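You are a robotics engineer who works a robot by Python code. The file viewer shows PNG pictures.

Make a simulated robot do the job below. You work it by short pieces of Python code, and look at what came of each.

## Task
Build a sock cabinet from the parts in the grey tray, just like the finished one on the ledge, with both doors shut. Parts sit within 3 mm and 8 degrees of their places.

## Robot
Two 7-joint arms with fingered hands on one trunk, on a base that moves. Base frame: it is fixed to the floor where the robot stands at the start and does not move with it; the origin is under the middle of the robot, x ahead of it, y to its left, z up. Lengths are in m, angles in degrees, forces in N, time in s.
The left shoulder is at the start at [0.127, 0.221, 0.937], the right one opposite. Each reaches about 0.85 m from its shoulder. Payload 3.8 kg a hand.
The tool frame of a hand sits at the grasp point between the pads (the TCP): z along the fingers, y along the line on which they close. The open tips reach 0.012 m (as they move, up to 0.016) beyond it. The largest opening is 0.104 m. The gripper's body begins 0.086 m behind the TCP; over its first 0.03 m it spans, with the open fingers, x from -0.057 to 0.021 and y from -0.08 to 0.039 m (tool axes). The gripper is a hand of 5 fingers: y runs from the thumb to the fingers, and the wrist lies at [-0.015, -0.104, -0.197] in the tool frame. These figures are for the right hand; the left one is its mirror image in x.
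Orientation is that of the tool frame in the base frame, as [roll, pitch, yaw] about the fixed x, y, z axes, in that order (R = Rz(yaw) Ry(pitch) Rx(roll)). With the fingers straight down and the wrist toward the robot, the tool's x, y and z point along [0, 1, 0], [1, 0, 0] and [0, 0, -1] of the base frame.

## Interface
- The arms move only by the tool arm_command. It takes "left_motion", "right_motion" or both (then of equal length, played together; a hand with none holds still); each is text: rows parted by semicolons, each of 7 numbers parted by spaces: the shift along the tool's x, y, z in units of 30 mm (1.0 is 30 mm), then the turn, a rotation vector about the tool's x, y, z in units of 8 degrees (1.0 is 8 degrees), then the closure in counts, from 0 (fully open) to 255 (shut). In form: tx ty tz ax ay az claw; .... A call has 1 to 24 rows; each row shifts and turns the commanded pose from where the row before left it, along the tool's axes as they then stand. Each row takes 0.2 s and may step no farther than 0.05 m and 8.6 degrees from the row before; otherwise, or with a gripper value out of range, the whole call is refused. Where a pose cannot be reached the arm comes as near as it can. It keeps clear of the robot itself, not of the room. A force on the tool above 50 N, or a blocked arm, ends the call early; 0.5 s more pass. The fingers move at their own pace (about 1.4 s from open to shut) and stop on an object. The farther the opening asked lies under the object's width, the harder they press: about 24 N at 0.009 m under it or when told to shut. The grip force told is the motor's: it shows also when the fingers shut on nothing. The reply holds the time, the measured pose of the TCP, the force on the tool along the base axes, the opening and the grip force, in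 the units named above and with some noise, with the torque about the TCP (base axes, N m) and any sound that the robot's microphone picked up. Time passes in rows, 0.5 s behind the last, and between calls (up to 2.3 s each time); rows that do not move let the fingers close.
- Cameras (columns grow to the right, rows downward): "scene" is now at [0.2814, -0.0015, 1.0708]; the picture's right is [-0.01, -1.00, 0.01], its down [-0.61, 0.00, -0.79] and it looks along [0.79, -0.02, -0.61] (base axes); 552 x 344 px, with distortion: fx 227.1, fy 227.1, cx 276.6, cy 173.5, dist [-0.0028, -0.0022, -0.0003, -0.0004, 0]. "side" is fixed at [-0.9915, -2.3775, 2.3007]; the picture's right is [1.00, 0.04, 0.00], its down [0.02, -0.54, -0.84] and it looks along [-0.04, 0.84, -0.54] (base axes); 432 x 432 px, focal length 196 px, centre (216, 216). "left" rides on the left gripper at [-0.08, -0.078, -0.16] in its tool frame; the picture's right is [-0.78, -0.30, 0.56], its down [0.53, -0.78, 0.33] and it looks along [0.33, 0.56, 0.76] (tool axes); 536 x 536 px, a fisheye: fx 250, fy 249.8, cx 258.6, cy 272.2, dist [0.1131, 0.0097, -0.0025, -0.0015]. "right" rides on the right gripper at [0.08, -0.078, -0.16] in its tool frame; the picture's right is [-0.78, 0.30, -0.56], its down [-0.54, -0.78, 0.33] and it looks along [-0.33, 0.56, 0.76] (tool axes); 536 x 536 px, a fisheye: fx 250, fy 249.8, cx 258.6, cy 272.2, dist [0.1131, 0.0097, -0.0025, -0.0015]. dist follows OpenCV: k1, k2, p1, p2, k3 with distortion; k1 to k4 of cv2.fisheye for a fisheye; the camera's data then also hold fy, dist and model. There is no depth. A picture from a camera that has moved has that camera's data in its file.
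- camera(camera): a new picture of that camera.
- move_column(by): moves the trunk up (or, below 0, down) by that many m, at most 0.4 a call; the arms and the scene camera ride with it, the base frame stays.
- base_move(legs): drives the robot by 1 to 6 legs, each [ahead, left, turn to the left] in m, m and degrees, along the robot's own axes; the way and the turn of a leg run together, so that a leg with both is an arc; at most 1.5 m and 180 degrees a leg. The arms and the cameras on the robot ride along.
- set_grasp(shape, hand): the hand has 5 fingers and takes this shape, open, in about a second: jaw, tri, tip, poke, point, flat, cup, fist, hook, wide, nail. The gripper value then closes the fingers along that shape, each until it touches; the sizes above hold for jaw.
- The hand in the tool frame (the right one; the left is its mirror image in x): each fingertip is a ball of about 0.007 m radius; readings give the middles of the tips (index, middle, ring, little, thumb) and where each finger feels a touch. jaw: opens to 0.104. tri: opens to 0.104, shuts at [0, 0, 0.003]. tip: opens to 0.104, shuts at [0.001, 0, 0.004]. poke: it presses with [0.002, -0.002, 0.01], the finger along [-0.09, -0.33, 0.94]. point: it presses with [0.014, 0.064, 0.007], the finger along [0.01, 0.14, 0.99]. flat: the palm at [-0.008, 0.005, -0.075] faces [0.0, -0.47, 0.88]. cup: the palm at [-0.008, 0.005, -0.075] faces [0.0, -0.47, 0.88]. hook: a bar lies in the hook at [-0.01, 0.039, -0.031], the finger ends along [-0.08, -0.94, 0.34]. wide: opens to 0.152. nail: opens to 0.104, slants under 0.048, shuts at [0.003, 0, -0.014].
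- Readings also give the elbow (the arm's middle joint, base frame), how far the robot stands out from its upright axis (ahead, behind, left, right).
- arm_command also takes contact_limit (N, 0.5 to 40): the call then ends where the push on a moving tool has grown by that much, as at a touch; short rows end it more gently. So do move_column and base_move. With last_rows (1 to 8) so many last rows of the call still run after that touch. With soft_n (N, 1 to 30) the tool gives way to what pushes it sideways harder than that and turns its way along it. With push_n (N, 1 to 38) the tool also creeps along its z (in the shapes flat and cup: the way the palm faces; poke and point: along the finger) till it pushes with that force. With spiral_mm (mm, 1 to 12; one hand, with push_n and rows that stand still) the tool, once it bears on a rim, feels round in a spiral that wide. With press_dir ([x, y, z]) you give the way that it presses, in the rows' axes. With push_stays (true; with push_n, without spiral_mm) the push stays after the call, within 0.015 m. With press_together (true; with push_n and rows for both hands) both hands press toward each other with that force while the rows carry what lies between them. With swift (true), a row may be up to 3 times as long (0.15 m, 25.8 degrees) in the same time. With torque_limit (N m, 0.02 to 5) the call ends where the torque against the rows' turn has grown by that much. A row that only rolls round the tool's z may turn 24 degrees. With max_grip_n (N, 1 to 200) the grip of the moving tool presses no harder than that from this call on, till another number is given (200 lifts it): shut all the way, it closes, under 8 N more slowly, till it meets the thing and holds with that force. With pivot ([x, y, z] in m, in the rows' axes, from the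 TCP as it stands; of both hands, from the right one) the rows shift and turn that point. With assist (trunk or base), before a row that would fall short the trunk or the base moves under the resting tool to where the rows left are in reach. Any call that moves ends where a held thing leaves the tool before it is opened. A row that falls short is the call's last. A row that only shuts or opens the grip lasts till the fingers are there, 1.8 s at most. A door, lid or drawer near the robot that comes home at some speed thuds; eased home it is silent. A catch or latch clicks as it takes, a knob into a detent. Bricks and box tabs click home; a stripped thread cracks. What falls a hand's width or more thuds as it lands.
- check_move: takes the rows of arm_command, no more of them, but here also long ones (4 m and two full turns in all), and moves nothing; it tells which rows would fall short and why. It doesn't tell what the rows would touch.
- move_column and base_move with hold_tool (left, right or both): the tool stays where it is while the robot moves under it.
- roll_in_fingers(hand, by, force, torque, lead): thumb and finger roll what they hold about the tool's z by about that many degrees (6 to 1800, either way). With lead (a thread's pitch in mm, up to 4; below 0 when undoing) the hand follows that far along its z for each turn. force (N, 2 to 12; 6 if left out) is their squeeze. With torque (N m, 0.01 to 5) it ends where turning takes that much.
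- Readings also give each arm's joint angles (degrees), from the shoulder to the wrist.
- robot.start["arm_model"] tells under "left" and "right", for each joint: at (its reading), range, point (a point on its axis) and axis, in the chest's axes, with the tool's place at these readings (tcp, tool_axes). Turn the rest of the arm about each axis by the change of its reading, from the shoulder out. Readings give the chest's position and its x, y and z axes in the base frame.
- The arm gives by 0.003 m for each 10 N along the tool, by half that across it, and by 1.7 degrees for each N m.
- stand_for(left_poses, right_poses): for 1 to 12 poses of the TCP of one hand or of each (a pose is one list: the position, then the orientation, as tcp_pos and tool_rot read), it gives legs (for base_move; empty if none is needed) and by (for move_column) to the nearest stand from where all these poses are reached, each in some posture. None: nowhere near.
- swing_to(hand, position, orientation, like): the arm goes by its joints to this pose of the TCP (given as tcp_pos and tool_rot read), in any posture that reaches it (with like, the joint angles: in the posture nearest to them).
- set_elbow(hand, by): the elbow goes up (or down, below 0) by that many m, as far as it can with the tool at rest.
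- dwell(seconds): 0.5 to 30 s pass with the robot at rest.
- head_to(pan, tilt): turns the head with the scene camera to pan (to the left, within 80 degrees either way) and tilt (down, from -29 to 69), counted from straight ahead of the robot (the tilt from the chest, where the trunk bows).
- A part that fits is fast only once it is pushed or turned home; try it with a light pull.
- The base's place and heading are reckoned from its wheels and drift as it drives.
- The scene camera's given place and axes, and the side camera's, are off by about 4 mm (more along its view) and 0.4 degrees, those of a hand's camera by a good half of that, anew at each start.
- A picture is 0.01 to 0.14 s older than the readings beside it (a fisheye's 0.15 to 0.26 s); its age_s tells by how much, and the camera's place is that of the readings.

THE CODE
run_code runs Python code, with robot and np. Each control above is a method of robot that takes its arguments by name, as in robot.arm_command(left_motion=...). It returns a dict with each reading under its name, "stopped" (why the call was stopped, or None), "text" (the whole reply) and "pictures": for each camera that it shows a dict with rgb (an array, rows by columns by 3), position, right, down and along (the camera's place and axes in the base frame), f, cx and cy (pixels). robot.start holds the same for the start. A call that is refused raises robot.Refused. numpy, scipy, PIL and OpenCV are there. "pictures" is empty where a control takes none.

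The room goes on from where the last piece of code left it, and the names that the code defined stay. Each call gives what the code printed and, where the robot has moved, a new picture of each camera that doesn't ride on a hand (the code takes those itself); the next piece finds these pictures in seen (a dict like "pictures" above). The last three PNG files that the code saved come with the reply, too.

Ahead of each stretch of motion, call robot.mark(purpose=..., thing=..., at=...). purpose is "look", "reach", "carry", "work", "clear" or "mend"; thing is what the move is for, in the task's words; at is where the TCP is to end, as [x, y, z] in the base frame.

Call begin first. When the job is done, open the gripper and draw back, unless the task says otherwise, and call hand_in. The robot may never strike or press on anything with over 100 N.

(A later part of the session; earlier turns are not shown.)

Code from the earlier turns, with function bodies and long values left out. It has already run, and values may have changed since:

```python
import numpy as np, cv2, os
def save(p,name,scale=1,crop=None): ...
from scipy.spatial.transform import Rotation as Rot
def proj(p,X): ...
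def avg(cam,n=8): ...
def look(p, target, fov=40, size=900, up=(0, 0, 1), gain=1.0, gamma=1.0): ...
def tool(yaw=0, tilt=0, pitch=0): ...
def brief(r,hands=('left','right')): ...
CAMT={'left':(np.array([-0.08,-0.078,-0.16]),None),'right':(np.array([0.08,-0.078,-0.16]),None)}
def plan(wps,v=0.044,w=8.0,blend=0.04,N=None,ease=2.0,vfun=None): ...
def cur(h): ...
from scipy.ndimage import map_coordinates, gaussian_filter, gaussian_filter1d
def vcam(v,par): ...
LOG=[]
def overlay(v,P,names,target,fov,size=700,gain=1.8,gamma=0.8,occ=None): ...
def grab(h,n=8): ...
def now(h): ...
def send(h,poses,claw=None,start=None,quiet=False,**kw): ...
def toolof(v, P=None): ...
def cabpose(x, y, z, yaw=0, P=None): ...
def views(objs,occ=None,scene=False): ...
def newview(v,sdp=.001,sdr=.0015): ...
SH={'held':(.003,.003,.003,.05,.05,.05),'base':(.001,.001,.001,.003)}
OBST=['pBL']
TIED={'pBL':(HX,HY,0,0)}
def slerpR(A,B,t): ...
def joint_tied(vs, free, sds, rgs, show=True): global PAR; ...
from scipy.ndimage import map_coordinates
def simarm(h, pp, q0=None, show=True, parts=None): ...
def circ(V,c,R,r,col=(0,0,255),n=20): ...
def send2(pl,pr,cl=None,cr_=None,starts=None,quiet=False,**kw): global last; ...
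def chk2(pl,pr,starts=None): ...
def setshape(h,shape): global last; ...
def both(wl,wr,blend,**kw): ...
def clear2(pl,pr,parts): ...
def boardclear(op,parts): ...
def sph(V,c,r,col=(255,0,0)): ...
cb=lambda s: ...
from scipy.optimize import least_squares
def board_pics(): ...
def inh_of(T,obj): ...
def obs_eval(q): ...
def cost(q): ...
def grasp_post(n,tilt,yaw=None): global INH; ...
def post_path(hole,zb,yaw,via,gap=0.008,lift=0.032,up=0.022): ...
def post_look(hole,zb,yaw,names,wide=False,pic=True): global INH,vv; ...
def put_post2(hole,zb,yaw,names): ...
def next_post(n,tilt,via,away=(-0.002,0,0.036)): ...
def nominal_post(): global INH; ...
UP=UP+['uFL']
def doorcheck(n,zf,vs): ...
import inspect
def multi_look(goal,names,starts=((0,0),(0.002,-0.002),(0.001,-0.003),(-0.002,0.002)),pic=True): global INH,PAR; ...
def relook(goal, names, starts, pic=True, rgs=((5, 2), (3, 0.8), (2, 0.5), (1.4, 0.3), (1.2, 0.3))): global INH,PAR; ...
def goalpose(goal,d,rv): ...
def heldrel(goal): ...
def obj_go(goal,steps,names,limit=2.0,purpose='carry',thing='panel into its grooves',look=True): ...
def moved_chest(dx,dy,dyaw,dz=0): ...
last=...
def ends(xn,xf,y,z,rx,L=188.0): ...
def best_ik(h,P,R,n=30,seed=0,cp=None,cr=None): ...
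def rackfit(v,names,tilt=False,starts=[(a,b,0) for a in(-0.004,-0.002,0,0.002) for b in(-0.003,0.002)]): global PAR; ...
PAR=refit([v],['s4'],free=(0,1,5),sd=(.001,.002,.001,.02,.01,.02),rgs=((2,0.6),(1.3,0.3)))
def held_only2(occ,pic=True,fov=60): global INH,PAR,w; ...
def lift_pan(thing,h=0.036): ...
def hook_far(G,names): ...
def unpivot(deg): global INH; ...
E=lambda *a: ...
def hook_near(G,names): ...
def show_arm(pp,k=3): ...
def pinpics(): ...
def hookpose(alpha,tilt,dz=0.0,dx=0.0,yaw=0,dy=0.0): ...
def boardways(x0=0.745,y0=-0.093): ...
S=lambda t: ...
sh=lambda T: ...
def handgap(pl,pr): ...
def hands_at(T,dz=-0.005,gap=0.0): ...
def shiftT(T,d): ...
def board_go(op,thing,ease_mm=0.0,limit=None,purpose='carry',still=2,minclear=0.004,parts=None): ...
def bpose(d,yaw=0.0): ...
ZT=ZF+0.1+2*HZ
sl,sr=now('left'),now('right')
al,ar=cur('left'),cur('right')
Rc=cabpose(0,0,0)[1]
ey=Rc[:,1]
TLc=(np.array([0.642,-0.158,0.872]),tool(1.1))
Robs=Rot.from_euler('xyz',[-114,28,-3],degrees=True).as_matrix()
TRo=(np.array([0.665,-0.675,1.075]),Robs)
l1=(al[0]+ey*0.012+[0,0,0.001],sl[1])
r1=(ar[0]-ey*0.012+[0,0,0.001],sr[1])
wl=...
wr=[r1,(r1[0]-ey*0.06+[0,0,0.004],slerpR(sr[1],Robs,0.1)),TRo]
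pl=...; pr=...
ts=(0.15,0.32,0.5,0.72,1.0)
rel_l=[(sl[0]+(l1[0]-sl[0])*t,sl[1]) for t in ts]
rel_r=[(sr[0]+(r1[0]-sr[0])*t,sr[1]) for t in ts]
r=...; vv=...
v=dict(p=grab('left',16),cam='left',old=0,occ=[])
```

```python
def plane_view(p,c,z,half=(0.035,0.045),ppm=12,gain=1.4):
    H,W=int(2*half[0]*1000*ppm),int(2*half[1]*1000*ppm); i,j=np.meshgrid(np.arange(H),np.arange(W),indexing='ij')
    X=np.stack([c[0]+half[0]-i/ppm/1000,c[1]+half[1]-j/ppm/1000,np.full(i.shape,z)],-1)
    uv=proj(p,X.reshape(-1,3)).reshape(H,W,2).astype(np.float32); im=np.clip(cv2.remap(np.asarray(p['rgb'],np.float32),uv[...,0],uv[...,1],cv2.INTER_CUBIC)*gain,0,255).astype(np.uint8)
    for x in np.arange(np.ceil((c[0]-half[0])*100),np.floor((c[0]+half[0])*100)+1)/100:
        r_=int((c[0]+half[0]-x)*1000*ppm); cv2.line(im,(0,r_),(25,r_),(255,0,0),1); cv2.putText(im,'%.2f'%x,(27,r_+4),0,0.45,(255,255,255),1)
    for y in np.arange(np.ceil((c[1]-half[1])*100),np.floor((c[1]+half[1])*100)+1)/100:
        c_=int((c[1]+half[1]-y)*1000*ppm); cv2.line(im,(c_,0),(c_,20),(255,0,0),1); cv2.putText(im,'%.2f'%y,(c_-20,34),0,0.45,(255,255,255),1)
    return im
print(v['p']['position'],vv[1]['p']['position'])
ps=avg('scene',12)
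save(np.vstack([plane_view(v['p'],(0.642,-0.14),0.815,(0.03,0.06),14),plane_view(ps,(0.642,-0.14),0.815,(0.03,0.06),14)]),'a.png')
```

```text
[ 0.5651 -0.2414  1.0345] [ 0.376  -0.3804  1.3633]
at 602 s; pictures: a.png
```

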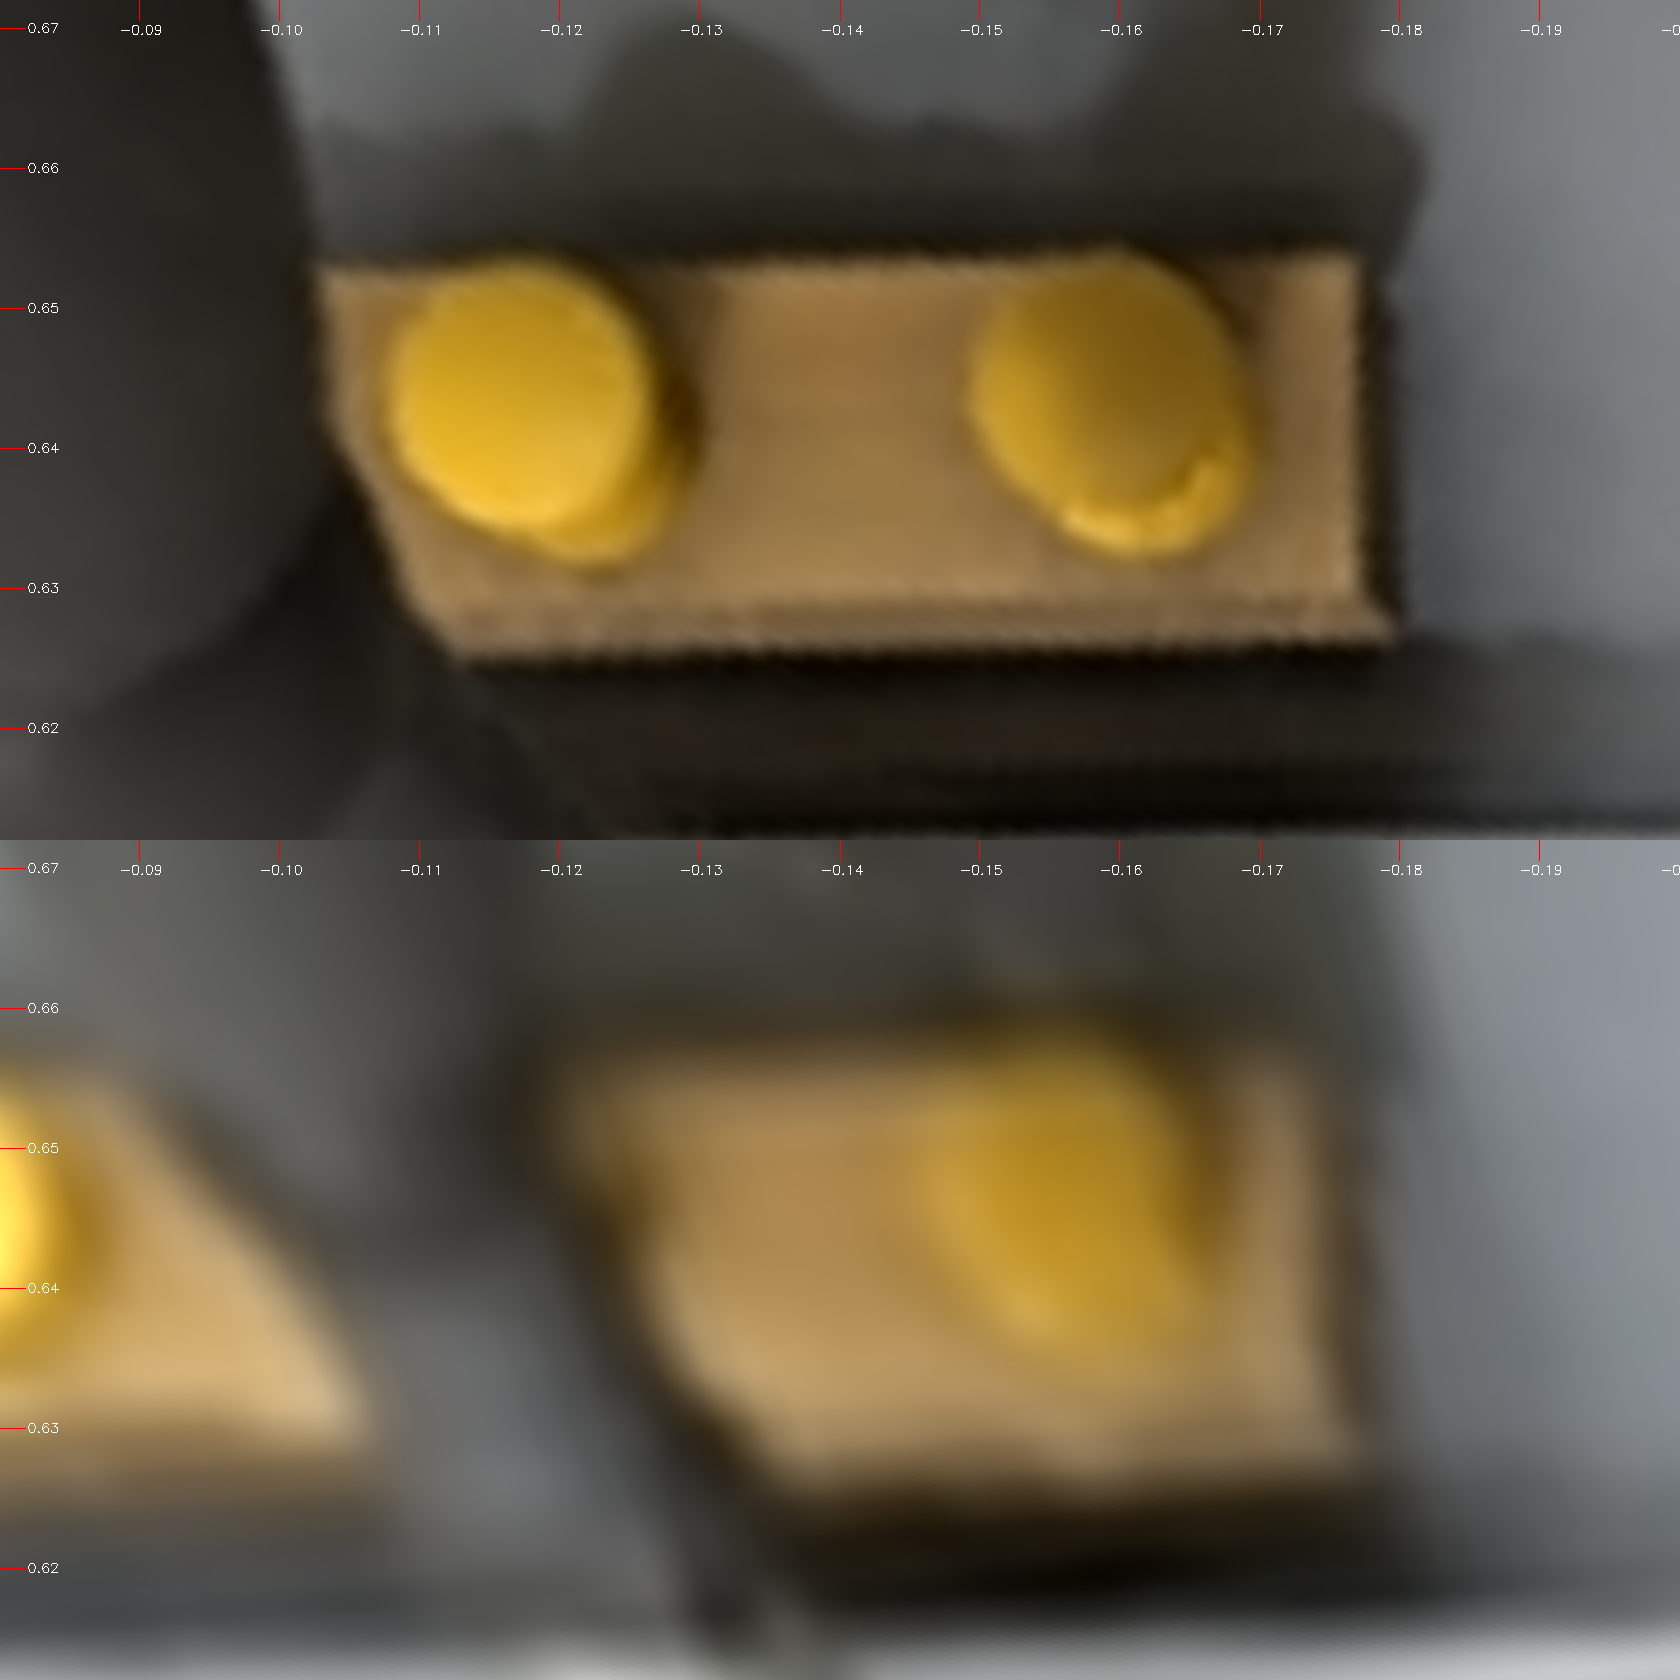

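```python
seen_=set()
for l in LOG:
    k=(l.get('left_shape'),round(l.get('left_grip_width',0),2),round(l.get('left_grip_force',0)))
    if l.get('left_shape') in('tip','tri') and k not in seen_ and 0.008<l['left_grip_width']<0.04: seen_.add(k); print(l['time_s'],k,l['left_grip_width'],l['left_fingertips'],l.get('left_touch'))
```

```text
42.7 ('tri', 0.03, 0) 0.0313 [[-0.0089, 0.0219, 0.0033], [0.009, 0.0231, 0.0039], [0.0253, -0.0074, -0.0543], [0.0362, -0.0084, -0.0613], [-0.0004, -0.0238, 0.0029]] None
47.1 ('tri', 0.01, 17) 0.0148 [[-0.0093, 0.0153, 0.0044], [0.0093, 0.0136, 0.0041], [0.0248, -0.0071, -0.0599], [0.0363, -0.007, -0.0671], [-0.0004, -0.0126, 0.0016]] [[-0.0069, 0.0111, 0.0033], [0.0061, 0.0129, 0.0011], None, None, [-0.0009, -0.0082, 0.0014]]
48.8 ('tri', 0.01, 21) 0.0117 [[-0.0097, 0.0156, 0.0031], [0.009, 0.0091, 0.0023], [0.0249, -0.0045, -0.0655], [0.0373, -0.006, -0.0692], [0.0011, -0.0099, 0.0025]] [[-0.0079, 0.013, 0.0051], [0.0044, 0.0124, -0.0023], None, None, [0.0, -0.0048, 0.0021]]
77.5 ('tip', 0.03, 0) 0.0299 [[-0.0001, 0.0226, 0.0034], [0.0097, -0.0043, -0.047], [0.0246, -0.0062, -0.0544], [0.0363, -0.0086, -0.0621], [0.0001, -0.0242, 0.0031]] None
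80.8 ('tip', 0.01, 6) 0.013 [[0.0002, 0.0134, 0.004], [0.0091, -0.0033, -0.0535], [0.0251, -0.0079, -0.0619], [0.0361, -0.0071, -0.0682], [0.0003, -0.0184, 0.0027]] [[-0.0007, 0.0084, 0.0043], None, None, None, [-0.0008, -0.0127, 0.0032]]
86.6 ('tip', 0.01, 5) 0.0121 [[0.0001, 0.0135, 0.0051], [0.0087, -0.0022, -0.0589], [0.0244, -0.0035, -0.0656], [0.0364, -0.0064, -0.0709], [-0.0016, -0.017, 0.0027]] [[-0.0003, 0.0088, 0.004], None, None, None, [-0.0007, -0.0105, 0.0035]]
88.9 ('tip', 0.01, 8) 0.0134 [[-0.0005, 0.013, 0.0041], [0.0087, -0.0022, -0.0589], [0.0244, -0.0035, -0.0656], [0.0369, -0.0062, -0.0696], [-0.0001, -0.0174, 0.0024]] [[-0.0003, 0.0089, 0.0035], None, None, None, [-0.0014, -0.0113, 0.0033]]
90.9 ('tip', 0.01, 9) 0.0135 [[0.0002, 0.0135, 0.004], [0.0087, -0.0022, -0.0589], [0.0244, -0.0035, -0.0656], [0.0369, -0.0062, -0.0696], [-0.0001, -0.0158, 0.0027]] [[-0.0021, 0.0094, 0.004], None, None, None, [-0.0011, -0.0106, 0.0029]]
92.4 ('tip', 0.04, 0) 0.0362 [[-0.0002, 0.0255, 0.0034], [0.0088, -0.0046, -0.0486], [0.0255, -0.006, -0.0562], [0.0367, -0.0071, -0.0643], [-0.0001, -0.0249, 0.0022]] None
100.1 ('tip', 0.02, 14) 0.0167 [[-0.0014, 0.0145, 0.0034], [0.0089, -0.0033, -0.0519], [0.0249, -0.0076, -0.0593], [0.0361, -0.0079, -0.0656], [-0.0001, -0.0143, 0.0026]] [[-0.0011, 0.0106, 0.0041], None, None, None, [0.0, -0.0087, 0.0022]]
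132.6 ('tri', 0.01, 0) 0.0141 [[-0.0076, 0.0136, 0.0036], [0.0086, 0.014, 0.0038], [0.0248, -0.0066, -0.0555], [0.0362, -0.0078, -0.0617], [0.0002, -0.0148, 0.0036]] None
185.9 ('tri', 0.02, 0) 0.0165 [[-0.009, 0.015, 0.0042], [0.0092, 0.0155, 0.0038], [0.0253, -0.0063, -0.0569], [0.0372, -0.0078, -0.0641], [-0.0003, -0.0159, 0.0029]] None
323.6 ('tip', 0.02, 12) 0.0152 [[0.0007, 0.0146, 0.004], [0.0089, -0.0041, -0.0522], [0.0251, -0.0066, -0.0598], [0.0359, -0.0077, -0.0665], [0.0001, -0.0145, 0.003]] [[-0.0001, 0.0103, 0.0034], None, None, None, [0.0001, -0.0097, 0.0034]]
330.2 ('tip', 0.01, 7) 0.014 [[0.0007, 0.0146, 0.004], [0.0072, -0.0027, -0.0582], [0.0252, -0.0038, -0.066], [0.038, -0.0053, -0.0714], [-0.0014, -0.0152, 0.0029]] [[0.0005, 0.0097, 0.0036], None, None, None, [0.0004, -0.0103, 0.003]]
338.3 ('tip', 0.01, 14) 0.0127 [[-0.001, 0.0132, 0.0043], [0.0081, -0.0042, -0.0519], [0.0248, -0.007, -0.0598], [0.0356, -0.0077, -0.0656], [-0.0005, -0.0151, 0.0032]] [[-0.0011, 0.0084, 0.0045], None, None, None, [-0.0002, -0.0114, 0.0023]]
347.0 ('tip', 0.01, 15) 0.0126 [[-0.001, 0.0132, 0.0043], [0.0074, -0.002, -0.0594], [0.0247, -0.0037, -0.0654], [0.037, -0.006, -0.0714], [-0.0011, -0.015, 0.0038]] [[-0.0017, 0.0095, 0.0041], None, None, None, [-0.0007, -0.0096, 0.0037]]
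at 602 s; pictures: none, as the robot has not moved
```

```python
print({k:np.round(x,4).tolist() for k,x in PAR.items() if not k.startswith('v') and not k.startswith('t_') and k not in TIED})
save(look(v['p'],np.array([0.66,-0.05,0.82]),80,1100,gain=1.4)['rgb'],'a.png')
```

```text
{'half': [0.0754, 0.1104, 0.0107], 'base': [0.6957, -0.4049, 0.8186, -0.1776], 'left': [0.0003, 0.0005, -0.0021, 0.0007, -0.0017, -0.003], 'right': [0.0013, 0.001, -0.0038, -0.0092, 0.0008, -0.0027], 'scene': [-0.0001, 0.0023, -0.0001, 0.0007, 0.0024, 0.0007], 'wo': [0.0001, 0.0016, -0.0047], 'base0': [0.8322, -0.4642, 0.8166, 0.0303], 'hole': [0.0642, 0.0993, 0.0042], 'post': [0.0099, 0.0026, 0.0999, 0.004, 0.01], 'r00': [0.6405, 0.1029, 0.816, 0.0191, 0.0, 0.0], 'r01': [0.6382, 0.1495, 0.8154, 0.017, 0.0, 0.0], 'r02': [0.6385, 0.1964, 0.8156, 0.0204, 0.0, 0.0], 'r03': [0.6383, 0.2431, 0.816, 0.0275, 0.0, 0.0], 'r10': [0.6936, 0.1025, 0.8157, 0.0209, 0.0, 0.0], 'r11': [0.6926, 0.1498, 0.8157, 0.0209, 0.0, 0.0], 'r12': [0.6916, 0.1971, 0.8157, 0.0209, 0.0, 0.0], 'r13': [0.6916, 0.24, 0.8141, 0.0046, 0.0, 0.0], 'held': [0.6945, -0.405, 1.0619, -0.1755, 0.0022, -0.0003], 'side': [0.0032, 0.1179, 0.0987], 'back': [0.0035, 0.1879, 0.0998], 'door': [0.0048, 0.1735, 0.0983], 't1': [0.6144, -0.4921, 0.8278, -0.1795, 0.0, 0.0], 't2': [0.7404, -0.515, 0.8278, -0.1795, 0.0, 0.0]}
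at 602 s; pictures: a.png
```

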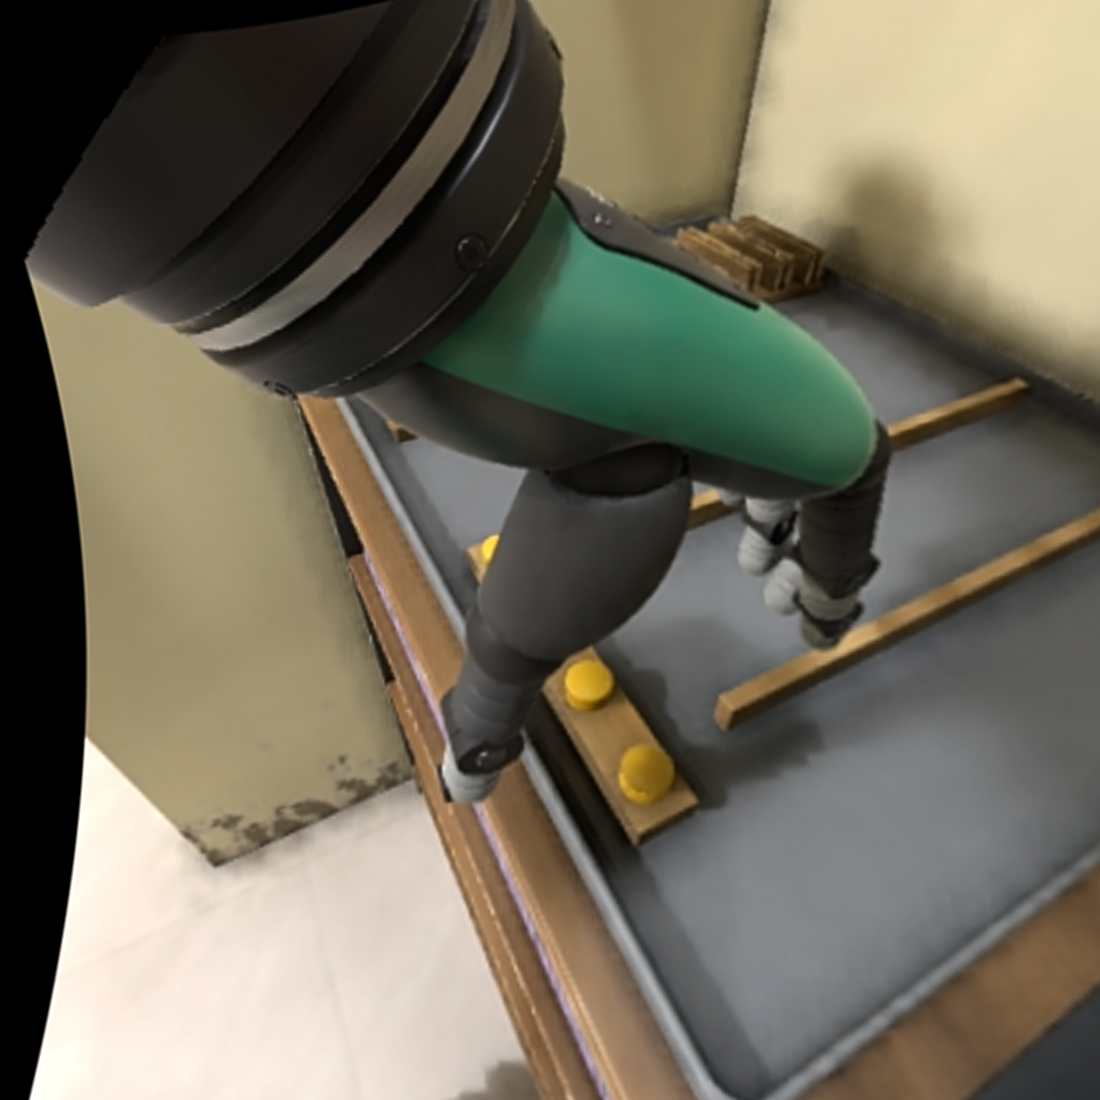

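```python
from scipy.spatial import ConvexHull
CAPP=[0.009,0.0072,0.0085]  # radius, wall height, full height
def yel(rgb):
    a=np.asarray(rgb,np.float32); return (a[...,1]-a[...,2])/(a[...,1]+18)
def cap_pts(prm=None,peg=False):
    r,hw,ht=prm or CAPP; t=np.linspace(0,2*np.pi,72,endpoint=False); ring=lambda r_,z:np.stack([r_*np.cos(t),r_*np.sin(t),np.full(72,z)],1)
    head=np.vstack([ring(r-0.0004,0),ring(r,0.0005),ring(r,hw-0.0006),ring(r-0.0005,hw),ring(r*0.6,hw+(ht-hw)*0.66),ring(r*0.2,ht)])
    pg=np.array([[sx*a,sy*a,z] for sx in(-1,1) for sy in(-1,1) for a,z in((0.004,0),(0.004,-PEG+0.0015),(0.0028,-PEG))])
    return (head,pg) if peg else head
PEG=0.010
def outline(q,X,n=48):
    u=proj(q,X); h=u[ConvexHull(u).vertices]; h=np.vstack([h,h[:1]]); s=np.r_[0,np.cumsum(np.linalg.norm(np.diff(h,axis=0),axis=1))]; t=np.linspace(0,s[-1],n,endpoint=False)
    p=np.stack([np.interp(t,s,h[:,0]),np.interp(t,s,h[:,1])],1); d=np.roll(p,-1,0)-np.roll(p,1,0); nn=np.stack([d[:,1],-d[:,0]],1); nn/=np.linalg.norm(nn,axis=1,keepdims=True)
    if ((p-p.mean(0))*nn).sum()<0: nn=-nn
    return p,nn,h
def yedges(Y,p,nn,rg,thr=0.68):
    s=np.arange(-rg-1,rg+1.01,0.1); pr=map_coordinates(Y,[p[:,1,None]+nn[:,1,None]*s,p[:,0,None]+nn[:,0,None]*s],order=1,mode='nearest'); g=-np.gradient(gaussian_filter1d(pr,4,axis=1),axis=1)[:,10:-10]; j=g.argmax(1); k=np.arange(len(p))
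    ok=(j>0)&(j<g.shape[1]-1)&(g[k,j]>0.004)&(pr[k,np.maximum(j+10-14,0)]>thr); return p[ok]+nn[ok]*s[10:-10][j[ok]][:,None],ok
def sdist(h,E_):
    a,b=h[:-1],h[1:]; d=b-a; n=np.stack([d[:,1],-d[:,0]],1); n/=np.linalg.norm(n,axis=1,keepdims=True)+1e-12
    if ((a-h.mean(0))*n).sum()<0: n=-n
    return ((E_[:,None]-a[None])*n[None]).sum(2).max(1)
def capfit(q,c0_,dims=False,rgs=(5,3,2,1.2),thr=0.55):
    Y=yel(q['rgb']); x=np.r_[c0_[:2],CAPP[0],CAPP[1]]; x0=x.copy()
    mk=lambda x: cap_pts([x[2],x[3],x[3]+0.0013])+[x[0],x[1],c0_[2]]
    for rg in rgs:
        p,nn,_=outline(q,mk(x)); E_,ok=yedges(Y,p,nn,rg,thr)
        f=lambda x: np.r_[sdist(outline(q,mk(x))[2],E_)/0.3,(x[2:]-x0[2:])/(0.003 if dims else 1e-5)]
        x=least_squares(f,x,loss='cauchy',x_scale=0.001,diff_step=None).x
    return x,len(E_),float(np.median(np.abs(sdist(outline(q,mk(x))[2],E_))))
ZS=0.8157; q=vcam(v,PAR); ims=[]
for y in(-0.161,-0.121):
    x,n_,m_=capfit(q,np.array([0.641,y,ZS]),dims=True); print(x.round(4),n_,m_)
    V=look(q,[x[0],x[1],ZS+0.004],10,600,gain=1.4); V2=dict(V); V2['rgb']=np.dstack([np.clip(yel(V['rgb'])*300,0,255)]*3).astype(np.uint8)
    for W_ in(V,V2):
        for u in outline(W_,cap_pts([x[2],x[3],x[3]+0.0013])+[x[0],x[1],ZS])[0]: cv2.circle(W_['rgb'],tuple(u.astype(int)),2,(255,0,0),-1)
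    ims.append(np.vstack([V['rgb'],V2['rgb']]))
save(np.hstack(ims),'a.png')
```

```text
[ 0.6391 -0.1634  0.0077  0.0129] 36 0.14450560646599397
[ 0.6396 -0.1214  0.0094  0.0063] 22 0.1551067609389405
at 602 s; pictures: a.png
```

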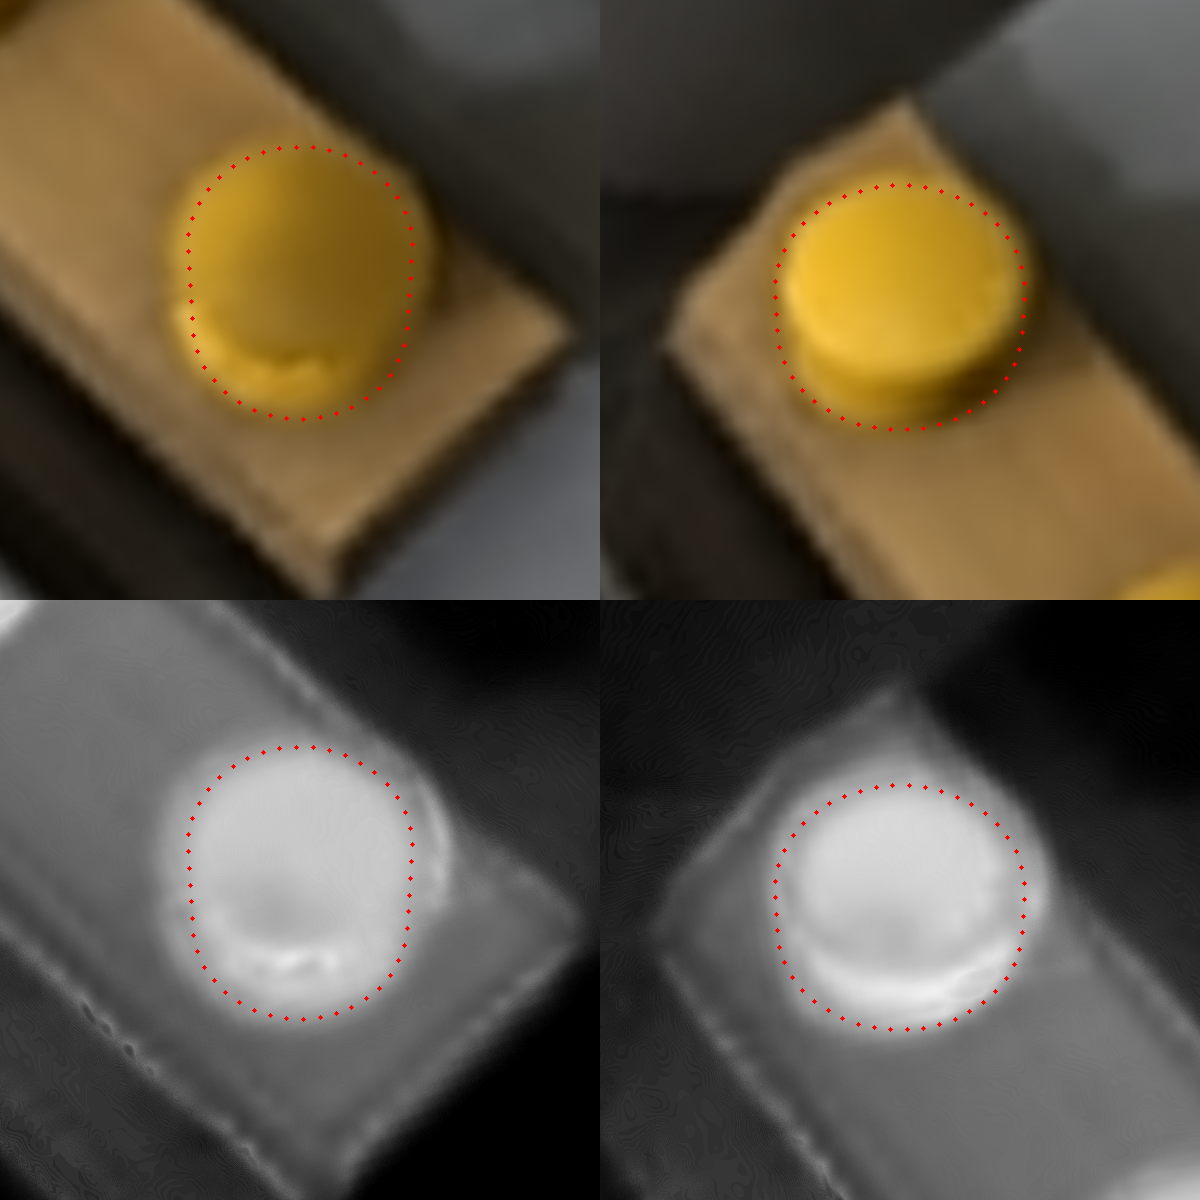

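```python
import inspect
print(PEG, CAPP, ZS)
pl=grab('left'); pr=grab('right')
save(pl['rgb'],'a.png'); save(pr['rgb'],'b.png'); 
brief(last)
```

```text
0.01 [0.009, 0.0072, 0.0085] 0.8157
t=594.9 stopped=None
L pos [0.6394, -0.16, 0.8734] rot [-180.0, 0.2, 91.1] F [0.6, 0.0, 0.0] T [0.03, 0.01, 0.0] w 0.0958 gf 0.1 q [91.3, 76.5, -124.2, 135.9, 20.9, -57.1, 86.9] elbow [0.3895, 0.112, 1.216]
R pos [0.6669, -0.6743, 1.0753] rot [-114.0, 28.0, -3.0] F [-0.4, -0.8, 0.6] T [-0.03, 0.0, -0.02] w 0.0975 gf 0.1 q [92.2, 74.3, -88.5, 90.8, -52.6, 103.3, -58.5] elbow [0.4064, -0.8787, 1.2372]
left_mean force: [-0.03, 0.03, -0.14]
right_mean force: [-0.06, -0.12, 0.06]
left joints allow a turn about the tool's z of: [40.0, -100.0]
right joints allow a turn about the tool's z of: [40.0, -100.0]
stops so far: 2
at 606 s; pictures: a.png, b.png
```

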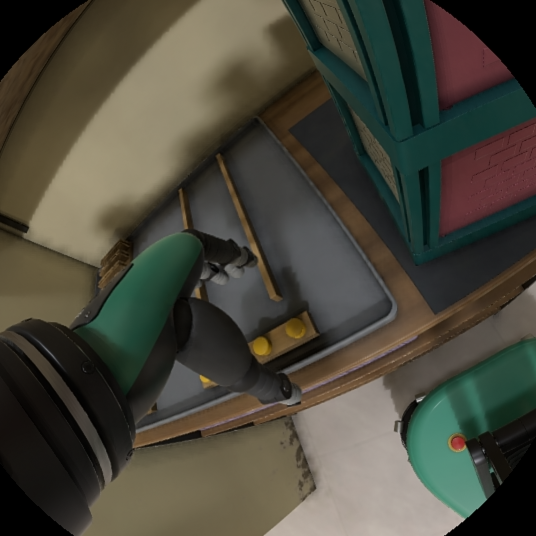

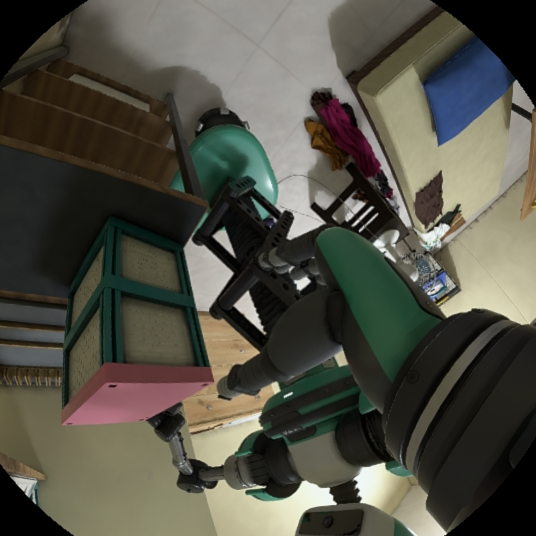

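```python
q=vcam(v,PAR)
save(look(q,(0.64,-0.14,0.82),32,900,gain=1.5)['rgb'],'a.png')
save(plane_view(q,(0.64,-0.14),ZS+0.0075),'b.png')
ps=avg('scene',6); save(ps['rgb'],'c.png',2)
print(ps['position'],ps['along'])
for c in [(0.640,-0.162,ZS),(0.640,-0.121,ZS)]:
    print(capfit(q,np.array(c)))
print(toolof(v)[0], v['p']['tool'][0])
```

```text
[ 0.376  -0.3804  1.3633] [ 0.6218  0.0571 -0.7811]
(array([ 0.6397, -0.162 ,  0.009 ,  0.0072]), 30, 0.21674528175474264)
(array([ 0.6393, -0.1218,  0.009 ,  0.0072]), 24, 0.19184262617747425)
[ 0.6394 -0.16    0.8734] [ 0.6394 -0.16    0.8734]
at 608 s; pictures: a.png, b.png, c.png
```

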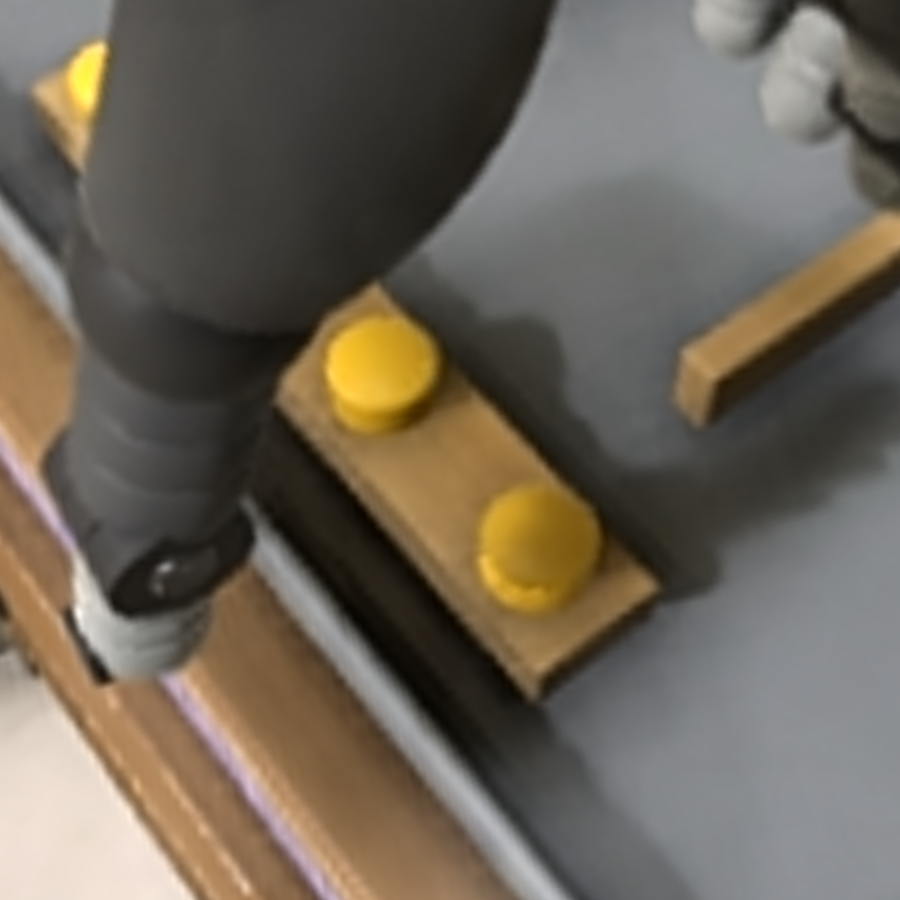

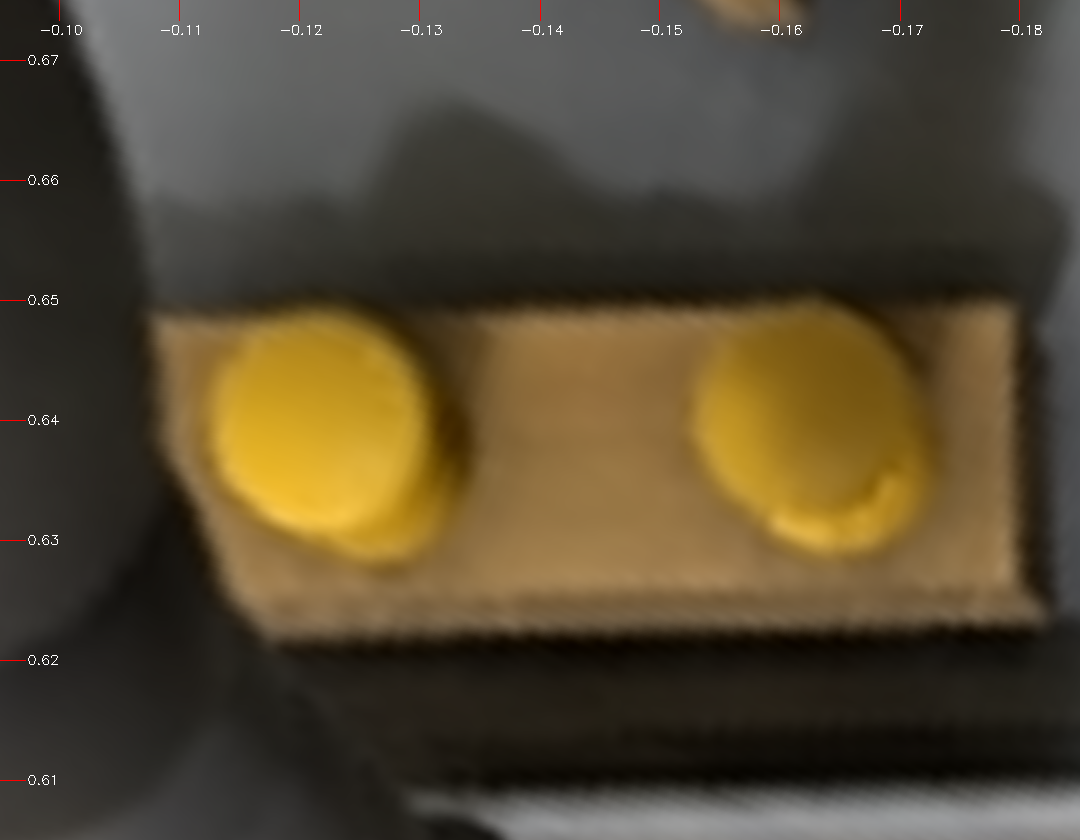

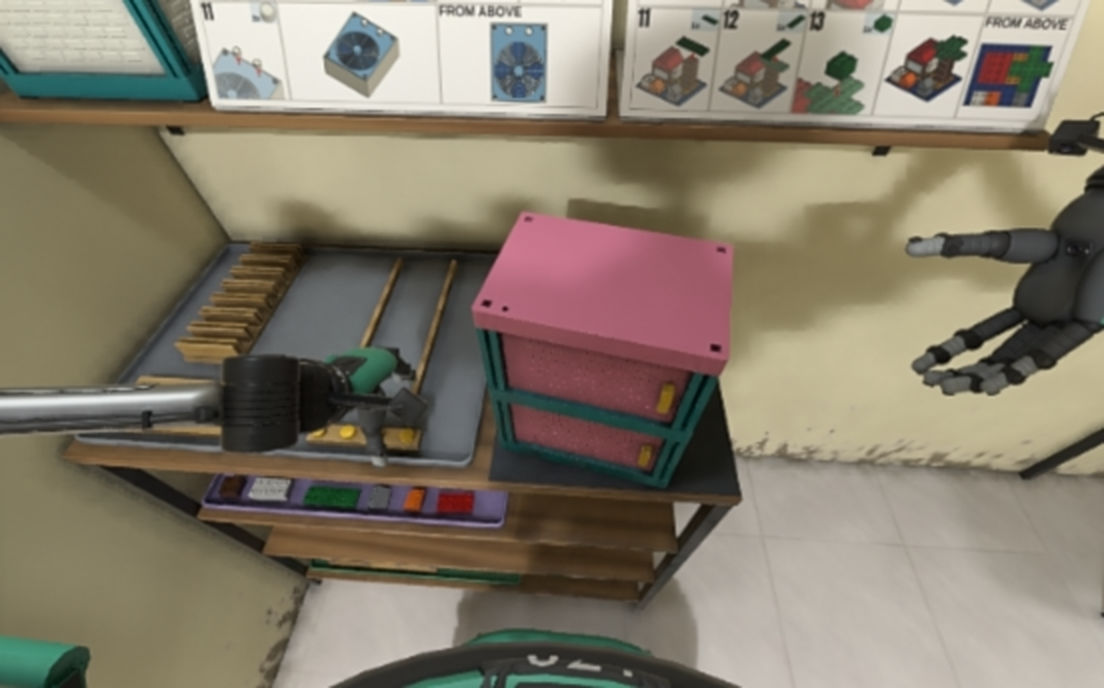

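```python
robot.mark(purpose='reach',thing='first cap',at=[0.6397,-0.162,0.825])
setshape('left','tip')
brief(last,['left']); print(last['left_fingertips'])
P,R=cur('left'); print((np.array(last['left_fingertips'])-P))
print(last['text'])
c0=now('left'); print(c0[0], Rot.from_matrix(c0[1]).as_euler('xyz',degrees=True))
for cl in (0,100,150,170,180,190,200,220,255):
    r=robot.check_move(left_motion='0 0 0 0 0 0 %d'%cl)
    print(cl,[k for k in r.keys() if 'finger' in k][:2] if cl==0 else '', )
    if cl==180: print(r['text'])
```

```text
t=608.8 stopped=None
L pos [0.6395, -0.16, 0.8731] rot [-180.0, 0.2, 91.1] F [-0.3, 0.2, 0.9] T [0.0, -0.02, 0.0] w 0.0932 gf 0.2 q [91.3, 76.4, -124.2, 135.9, 20.9, -57.1, 87.0] elbow [0.3906, 0.1118, 1.2164]
stops so far: 2
[[-0.0011, 0.054, 0.0039], [0.0089, -0.003, -0.0451], [0.0247, -0.0064, -0.0525], [0.037, -0.0092, -0.0546], [0.0002, -0.0589, 0.0007]]
[[-0.6406  0.214  -0.8692]
 [-0.6306  0.157  -0.9182]
 [-0.6148  0.1536 -0.9256]
 [-0.6025  0.1508 -0.9277]
 [-0.6393  0.1011 -0.8724]]
time_s: 608.8
left_tcp_pos: [0.6395, -0.16, 0.8731]
left_tool_rot: [-180.0, 0.2, 91.1]
left_ft_force: [-0.3, 0.2, 0.9]
left_ft_torque: [0.0, -0.02, 0.0]
left_grip_width: 0.0932
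left_grip_force: 0.2
left_shape: tip
left_fingertips: [[-0.0011, 0.054, 0.0039], [0.0089, -0.003, -0.0451], [0.0247, -0.0064, -0.0525], [0.037, -0.0092, -0.0546], [0.0002, -0.0589, 0.0007]]
left_joint angles: [91.3, 76.4, -124.2, 135.9, 20.9, -57.1, 87.0]
left_elbow: [0.3906, 0.1118, 1.2164]
right_tcp_pos: [0.667, -0.6742, 1.0753]
right_tool_rot: [-114.0, 28.0, -3.0]
right_ft_force: [0.5, -0.4, -0.4]
right_ft_torque: [-0.02, -0.02, 0.01]
right_grip_width: 0.0975
right_grip_force: 0.0
right_shape: jaw
right_fingertips: [[0.0062, 0.0541, 0.0041], [-0.0108, 0.0599, 0.0035], [-0.0266, 0.0592, 0.0001], [-0.0424, 0.0566, -0.019], [0.0008, -0.0598, 0.0017]]
right_joint angles: [92.2, 74.3, -88.5, 90.9, -52.6, 103.3, -58.4]
right_elbow: [0.4064, -0.8787, 1.2372]
trunk travel left (down, up): [-0.311, 0.145]
robot x, y, heading: [0.2726, -0.3848, 0.1]
stands out: [0.512, 0.379, 0.57, 0.553]
chest position: [0.2588, -0.3866, 1.239]
chest axes: [[0.9983, -0.0002, -0.0585], [0.0002, 1.0, 0.0], [0.0585, 0.0, 0.9983]]
head pan, tilt: [4.9, 48.0]
stops so far: 2
[ 0.6425 -0.1584  0.8736] [179.9871  -0.0593  91.1058]
0 ['left fingertips at the last pose, as now bent (base frame)']
100 
150 
170 
180 
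every row is in reach
left fingertips at the last pose, as now bent (base frame): [[0.7, -0.157, 0.87], [0.639, -0.15, 0.919], [0.635, -0.134, 0.927], [0.633, -0.122, 0.933], [0.583, -0.16, 0.871]]
190 
200 
220 
255
at 609 s; pictures: scene, side
```

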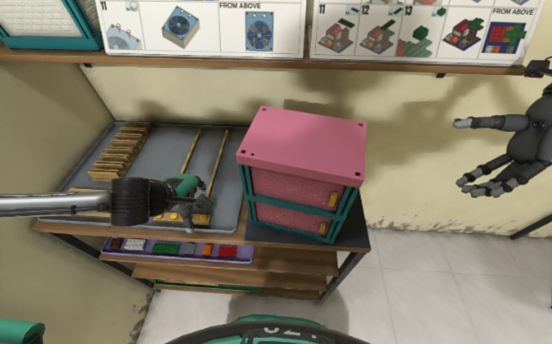

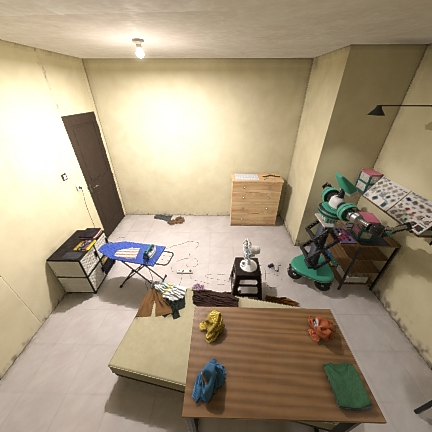

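```python
c0=now('left'); Rg=tool(1.1)
tgt=np.array([0.6410,-0.1612,0.840])
pp=plan([c0,(tgt,Rg)],v=0.008,w=4); n=len(pp); pp=pp+[pp[-1]]*2
cl=list(np.linspace(40,180,n))+[180,180]
print(n)
send('left',pp,cl,start=c0)
print(last['left_fingertips'], now('left')[0])
pl=grab('left'); vv=newview(dict(p=pl,cam='left',old=0,objs=[],occ=[])); q=vcam(vv,PAR)
save(pl['rgb'],'a.png',1.6)
save(look(q,(0.64,-0.162,0.825),30,900,gain=1.5)['rgb'],'b.png')
for c in [(0.640,-0.162,ZS),(0.640,-0.121,ZS)]:
    print(capfit(q,np.array(c)))
```

```text
6
t=613.8 stopped=None
L pos [0.6407, -0.1594, 0.8387] rot [-180.0, 0.2, 91.1] F [-0.3, 0.2, -1.0] T [0.01, -0.01, -0.03] w 0.0288 gf 0.1 q [85.9, 72.4, -124.8, 131.4, 14.6, -55.3, 92.5] elbow [0.4031, 0.1056, 1.2047]
left_mean force: [0.03, -0.38, -0.15]
right_mean force: [-0.11, 0.38, -0.28]
left joints allow a turn about the tool's z of: [40.0, -100.0]
stops so far: 2
  err mm [-0.3  1.8 -1.3] deg [-0.2 -0.  -0. ]
[[-0.0005, 0.0173, 0.0031], [0.0092, -0.0041, -0.0479], [0.0248, -0.0074, -0.0564], [0.0353, -0.0074, -0.0615], [0.0004, -0.0205, 0.0022]] [ 0.6402 -0.1616  0.8374]
(array([ 0.6428, -0.1596,  0.009 ,  0.0072]), 28, 0.12044309862925562)
(array([ 0.6414, -0.1192,  0.009 ,  0.0072]), 3, 0.03522366815609958)
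at 615 s; pictures: scene, side, a.png, b.png
```

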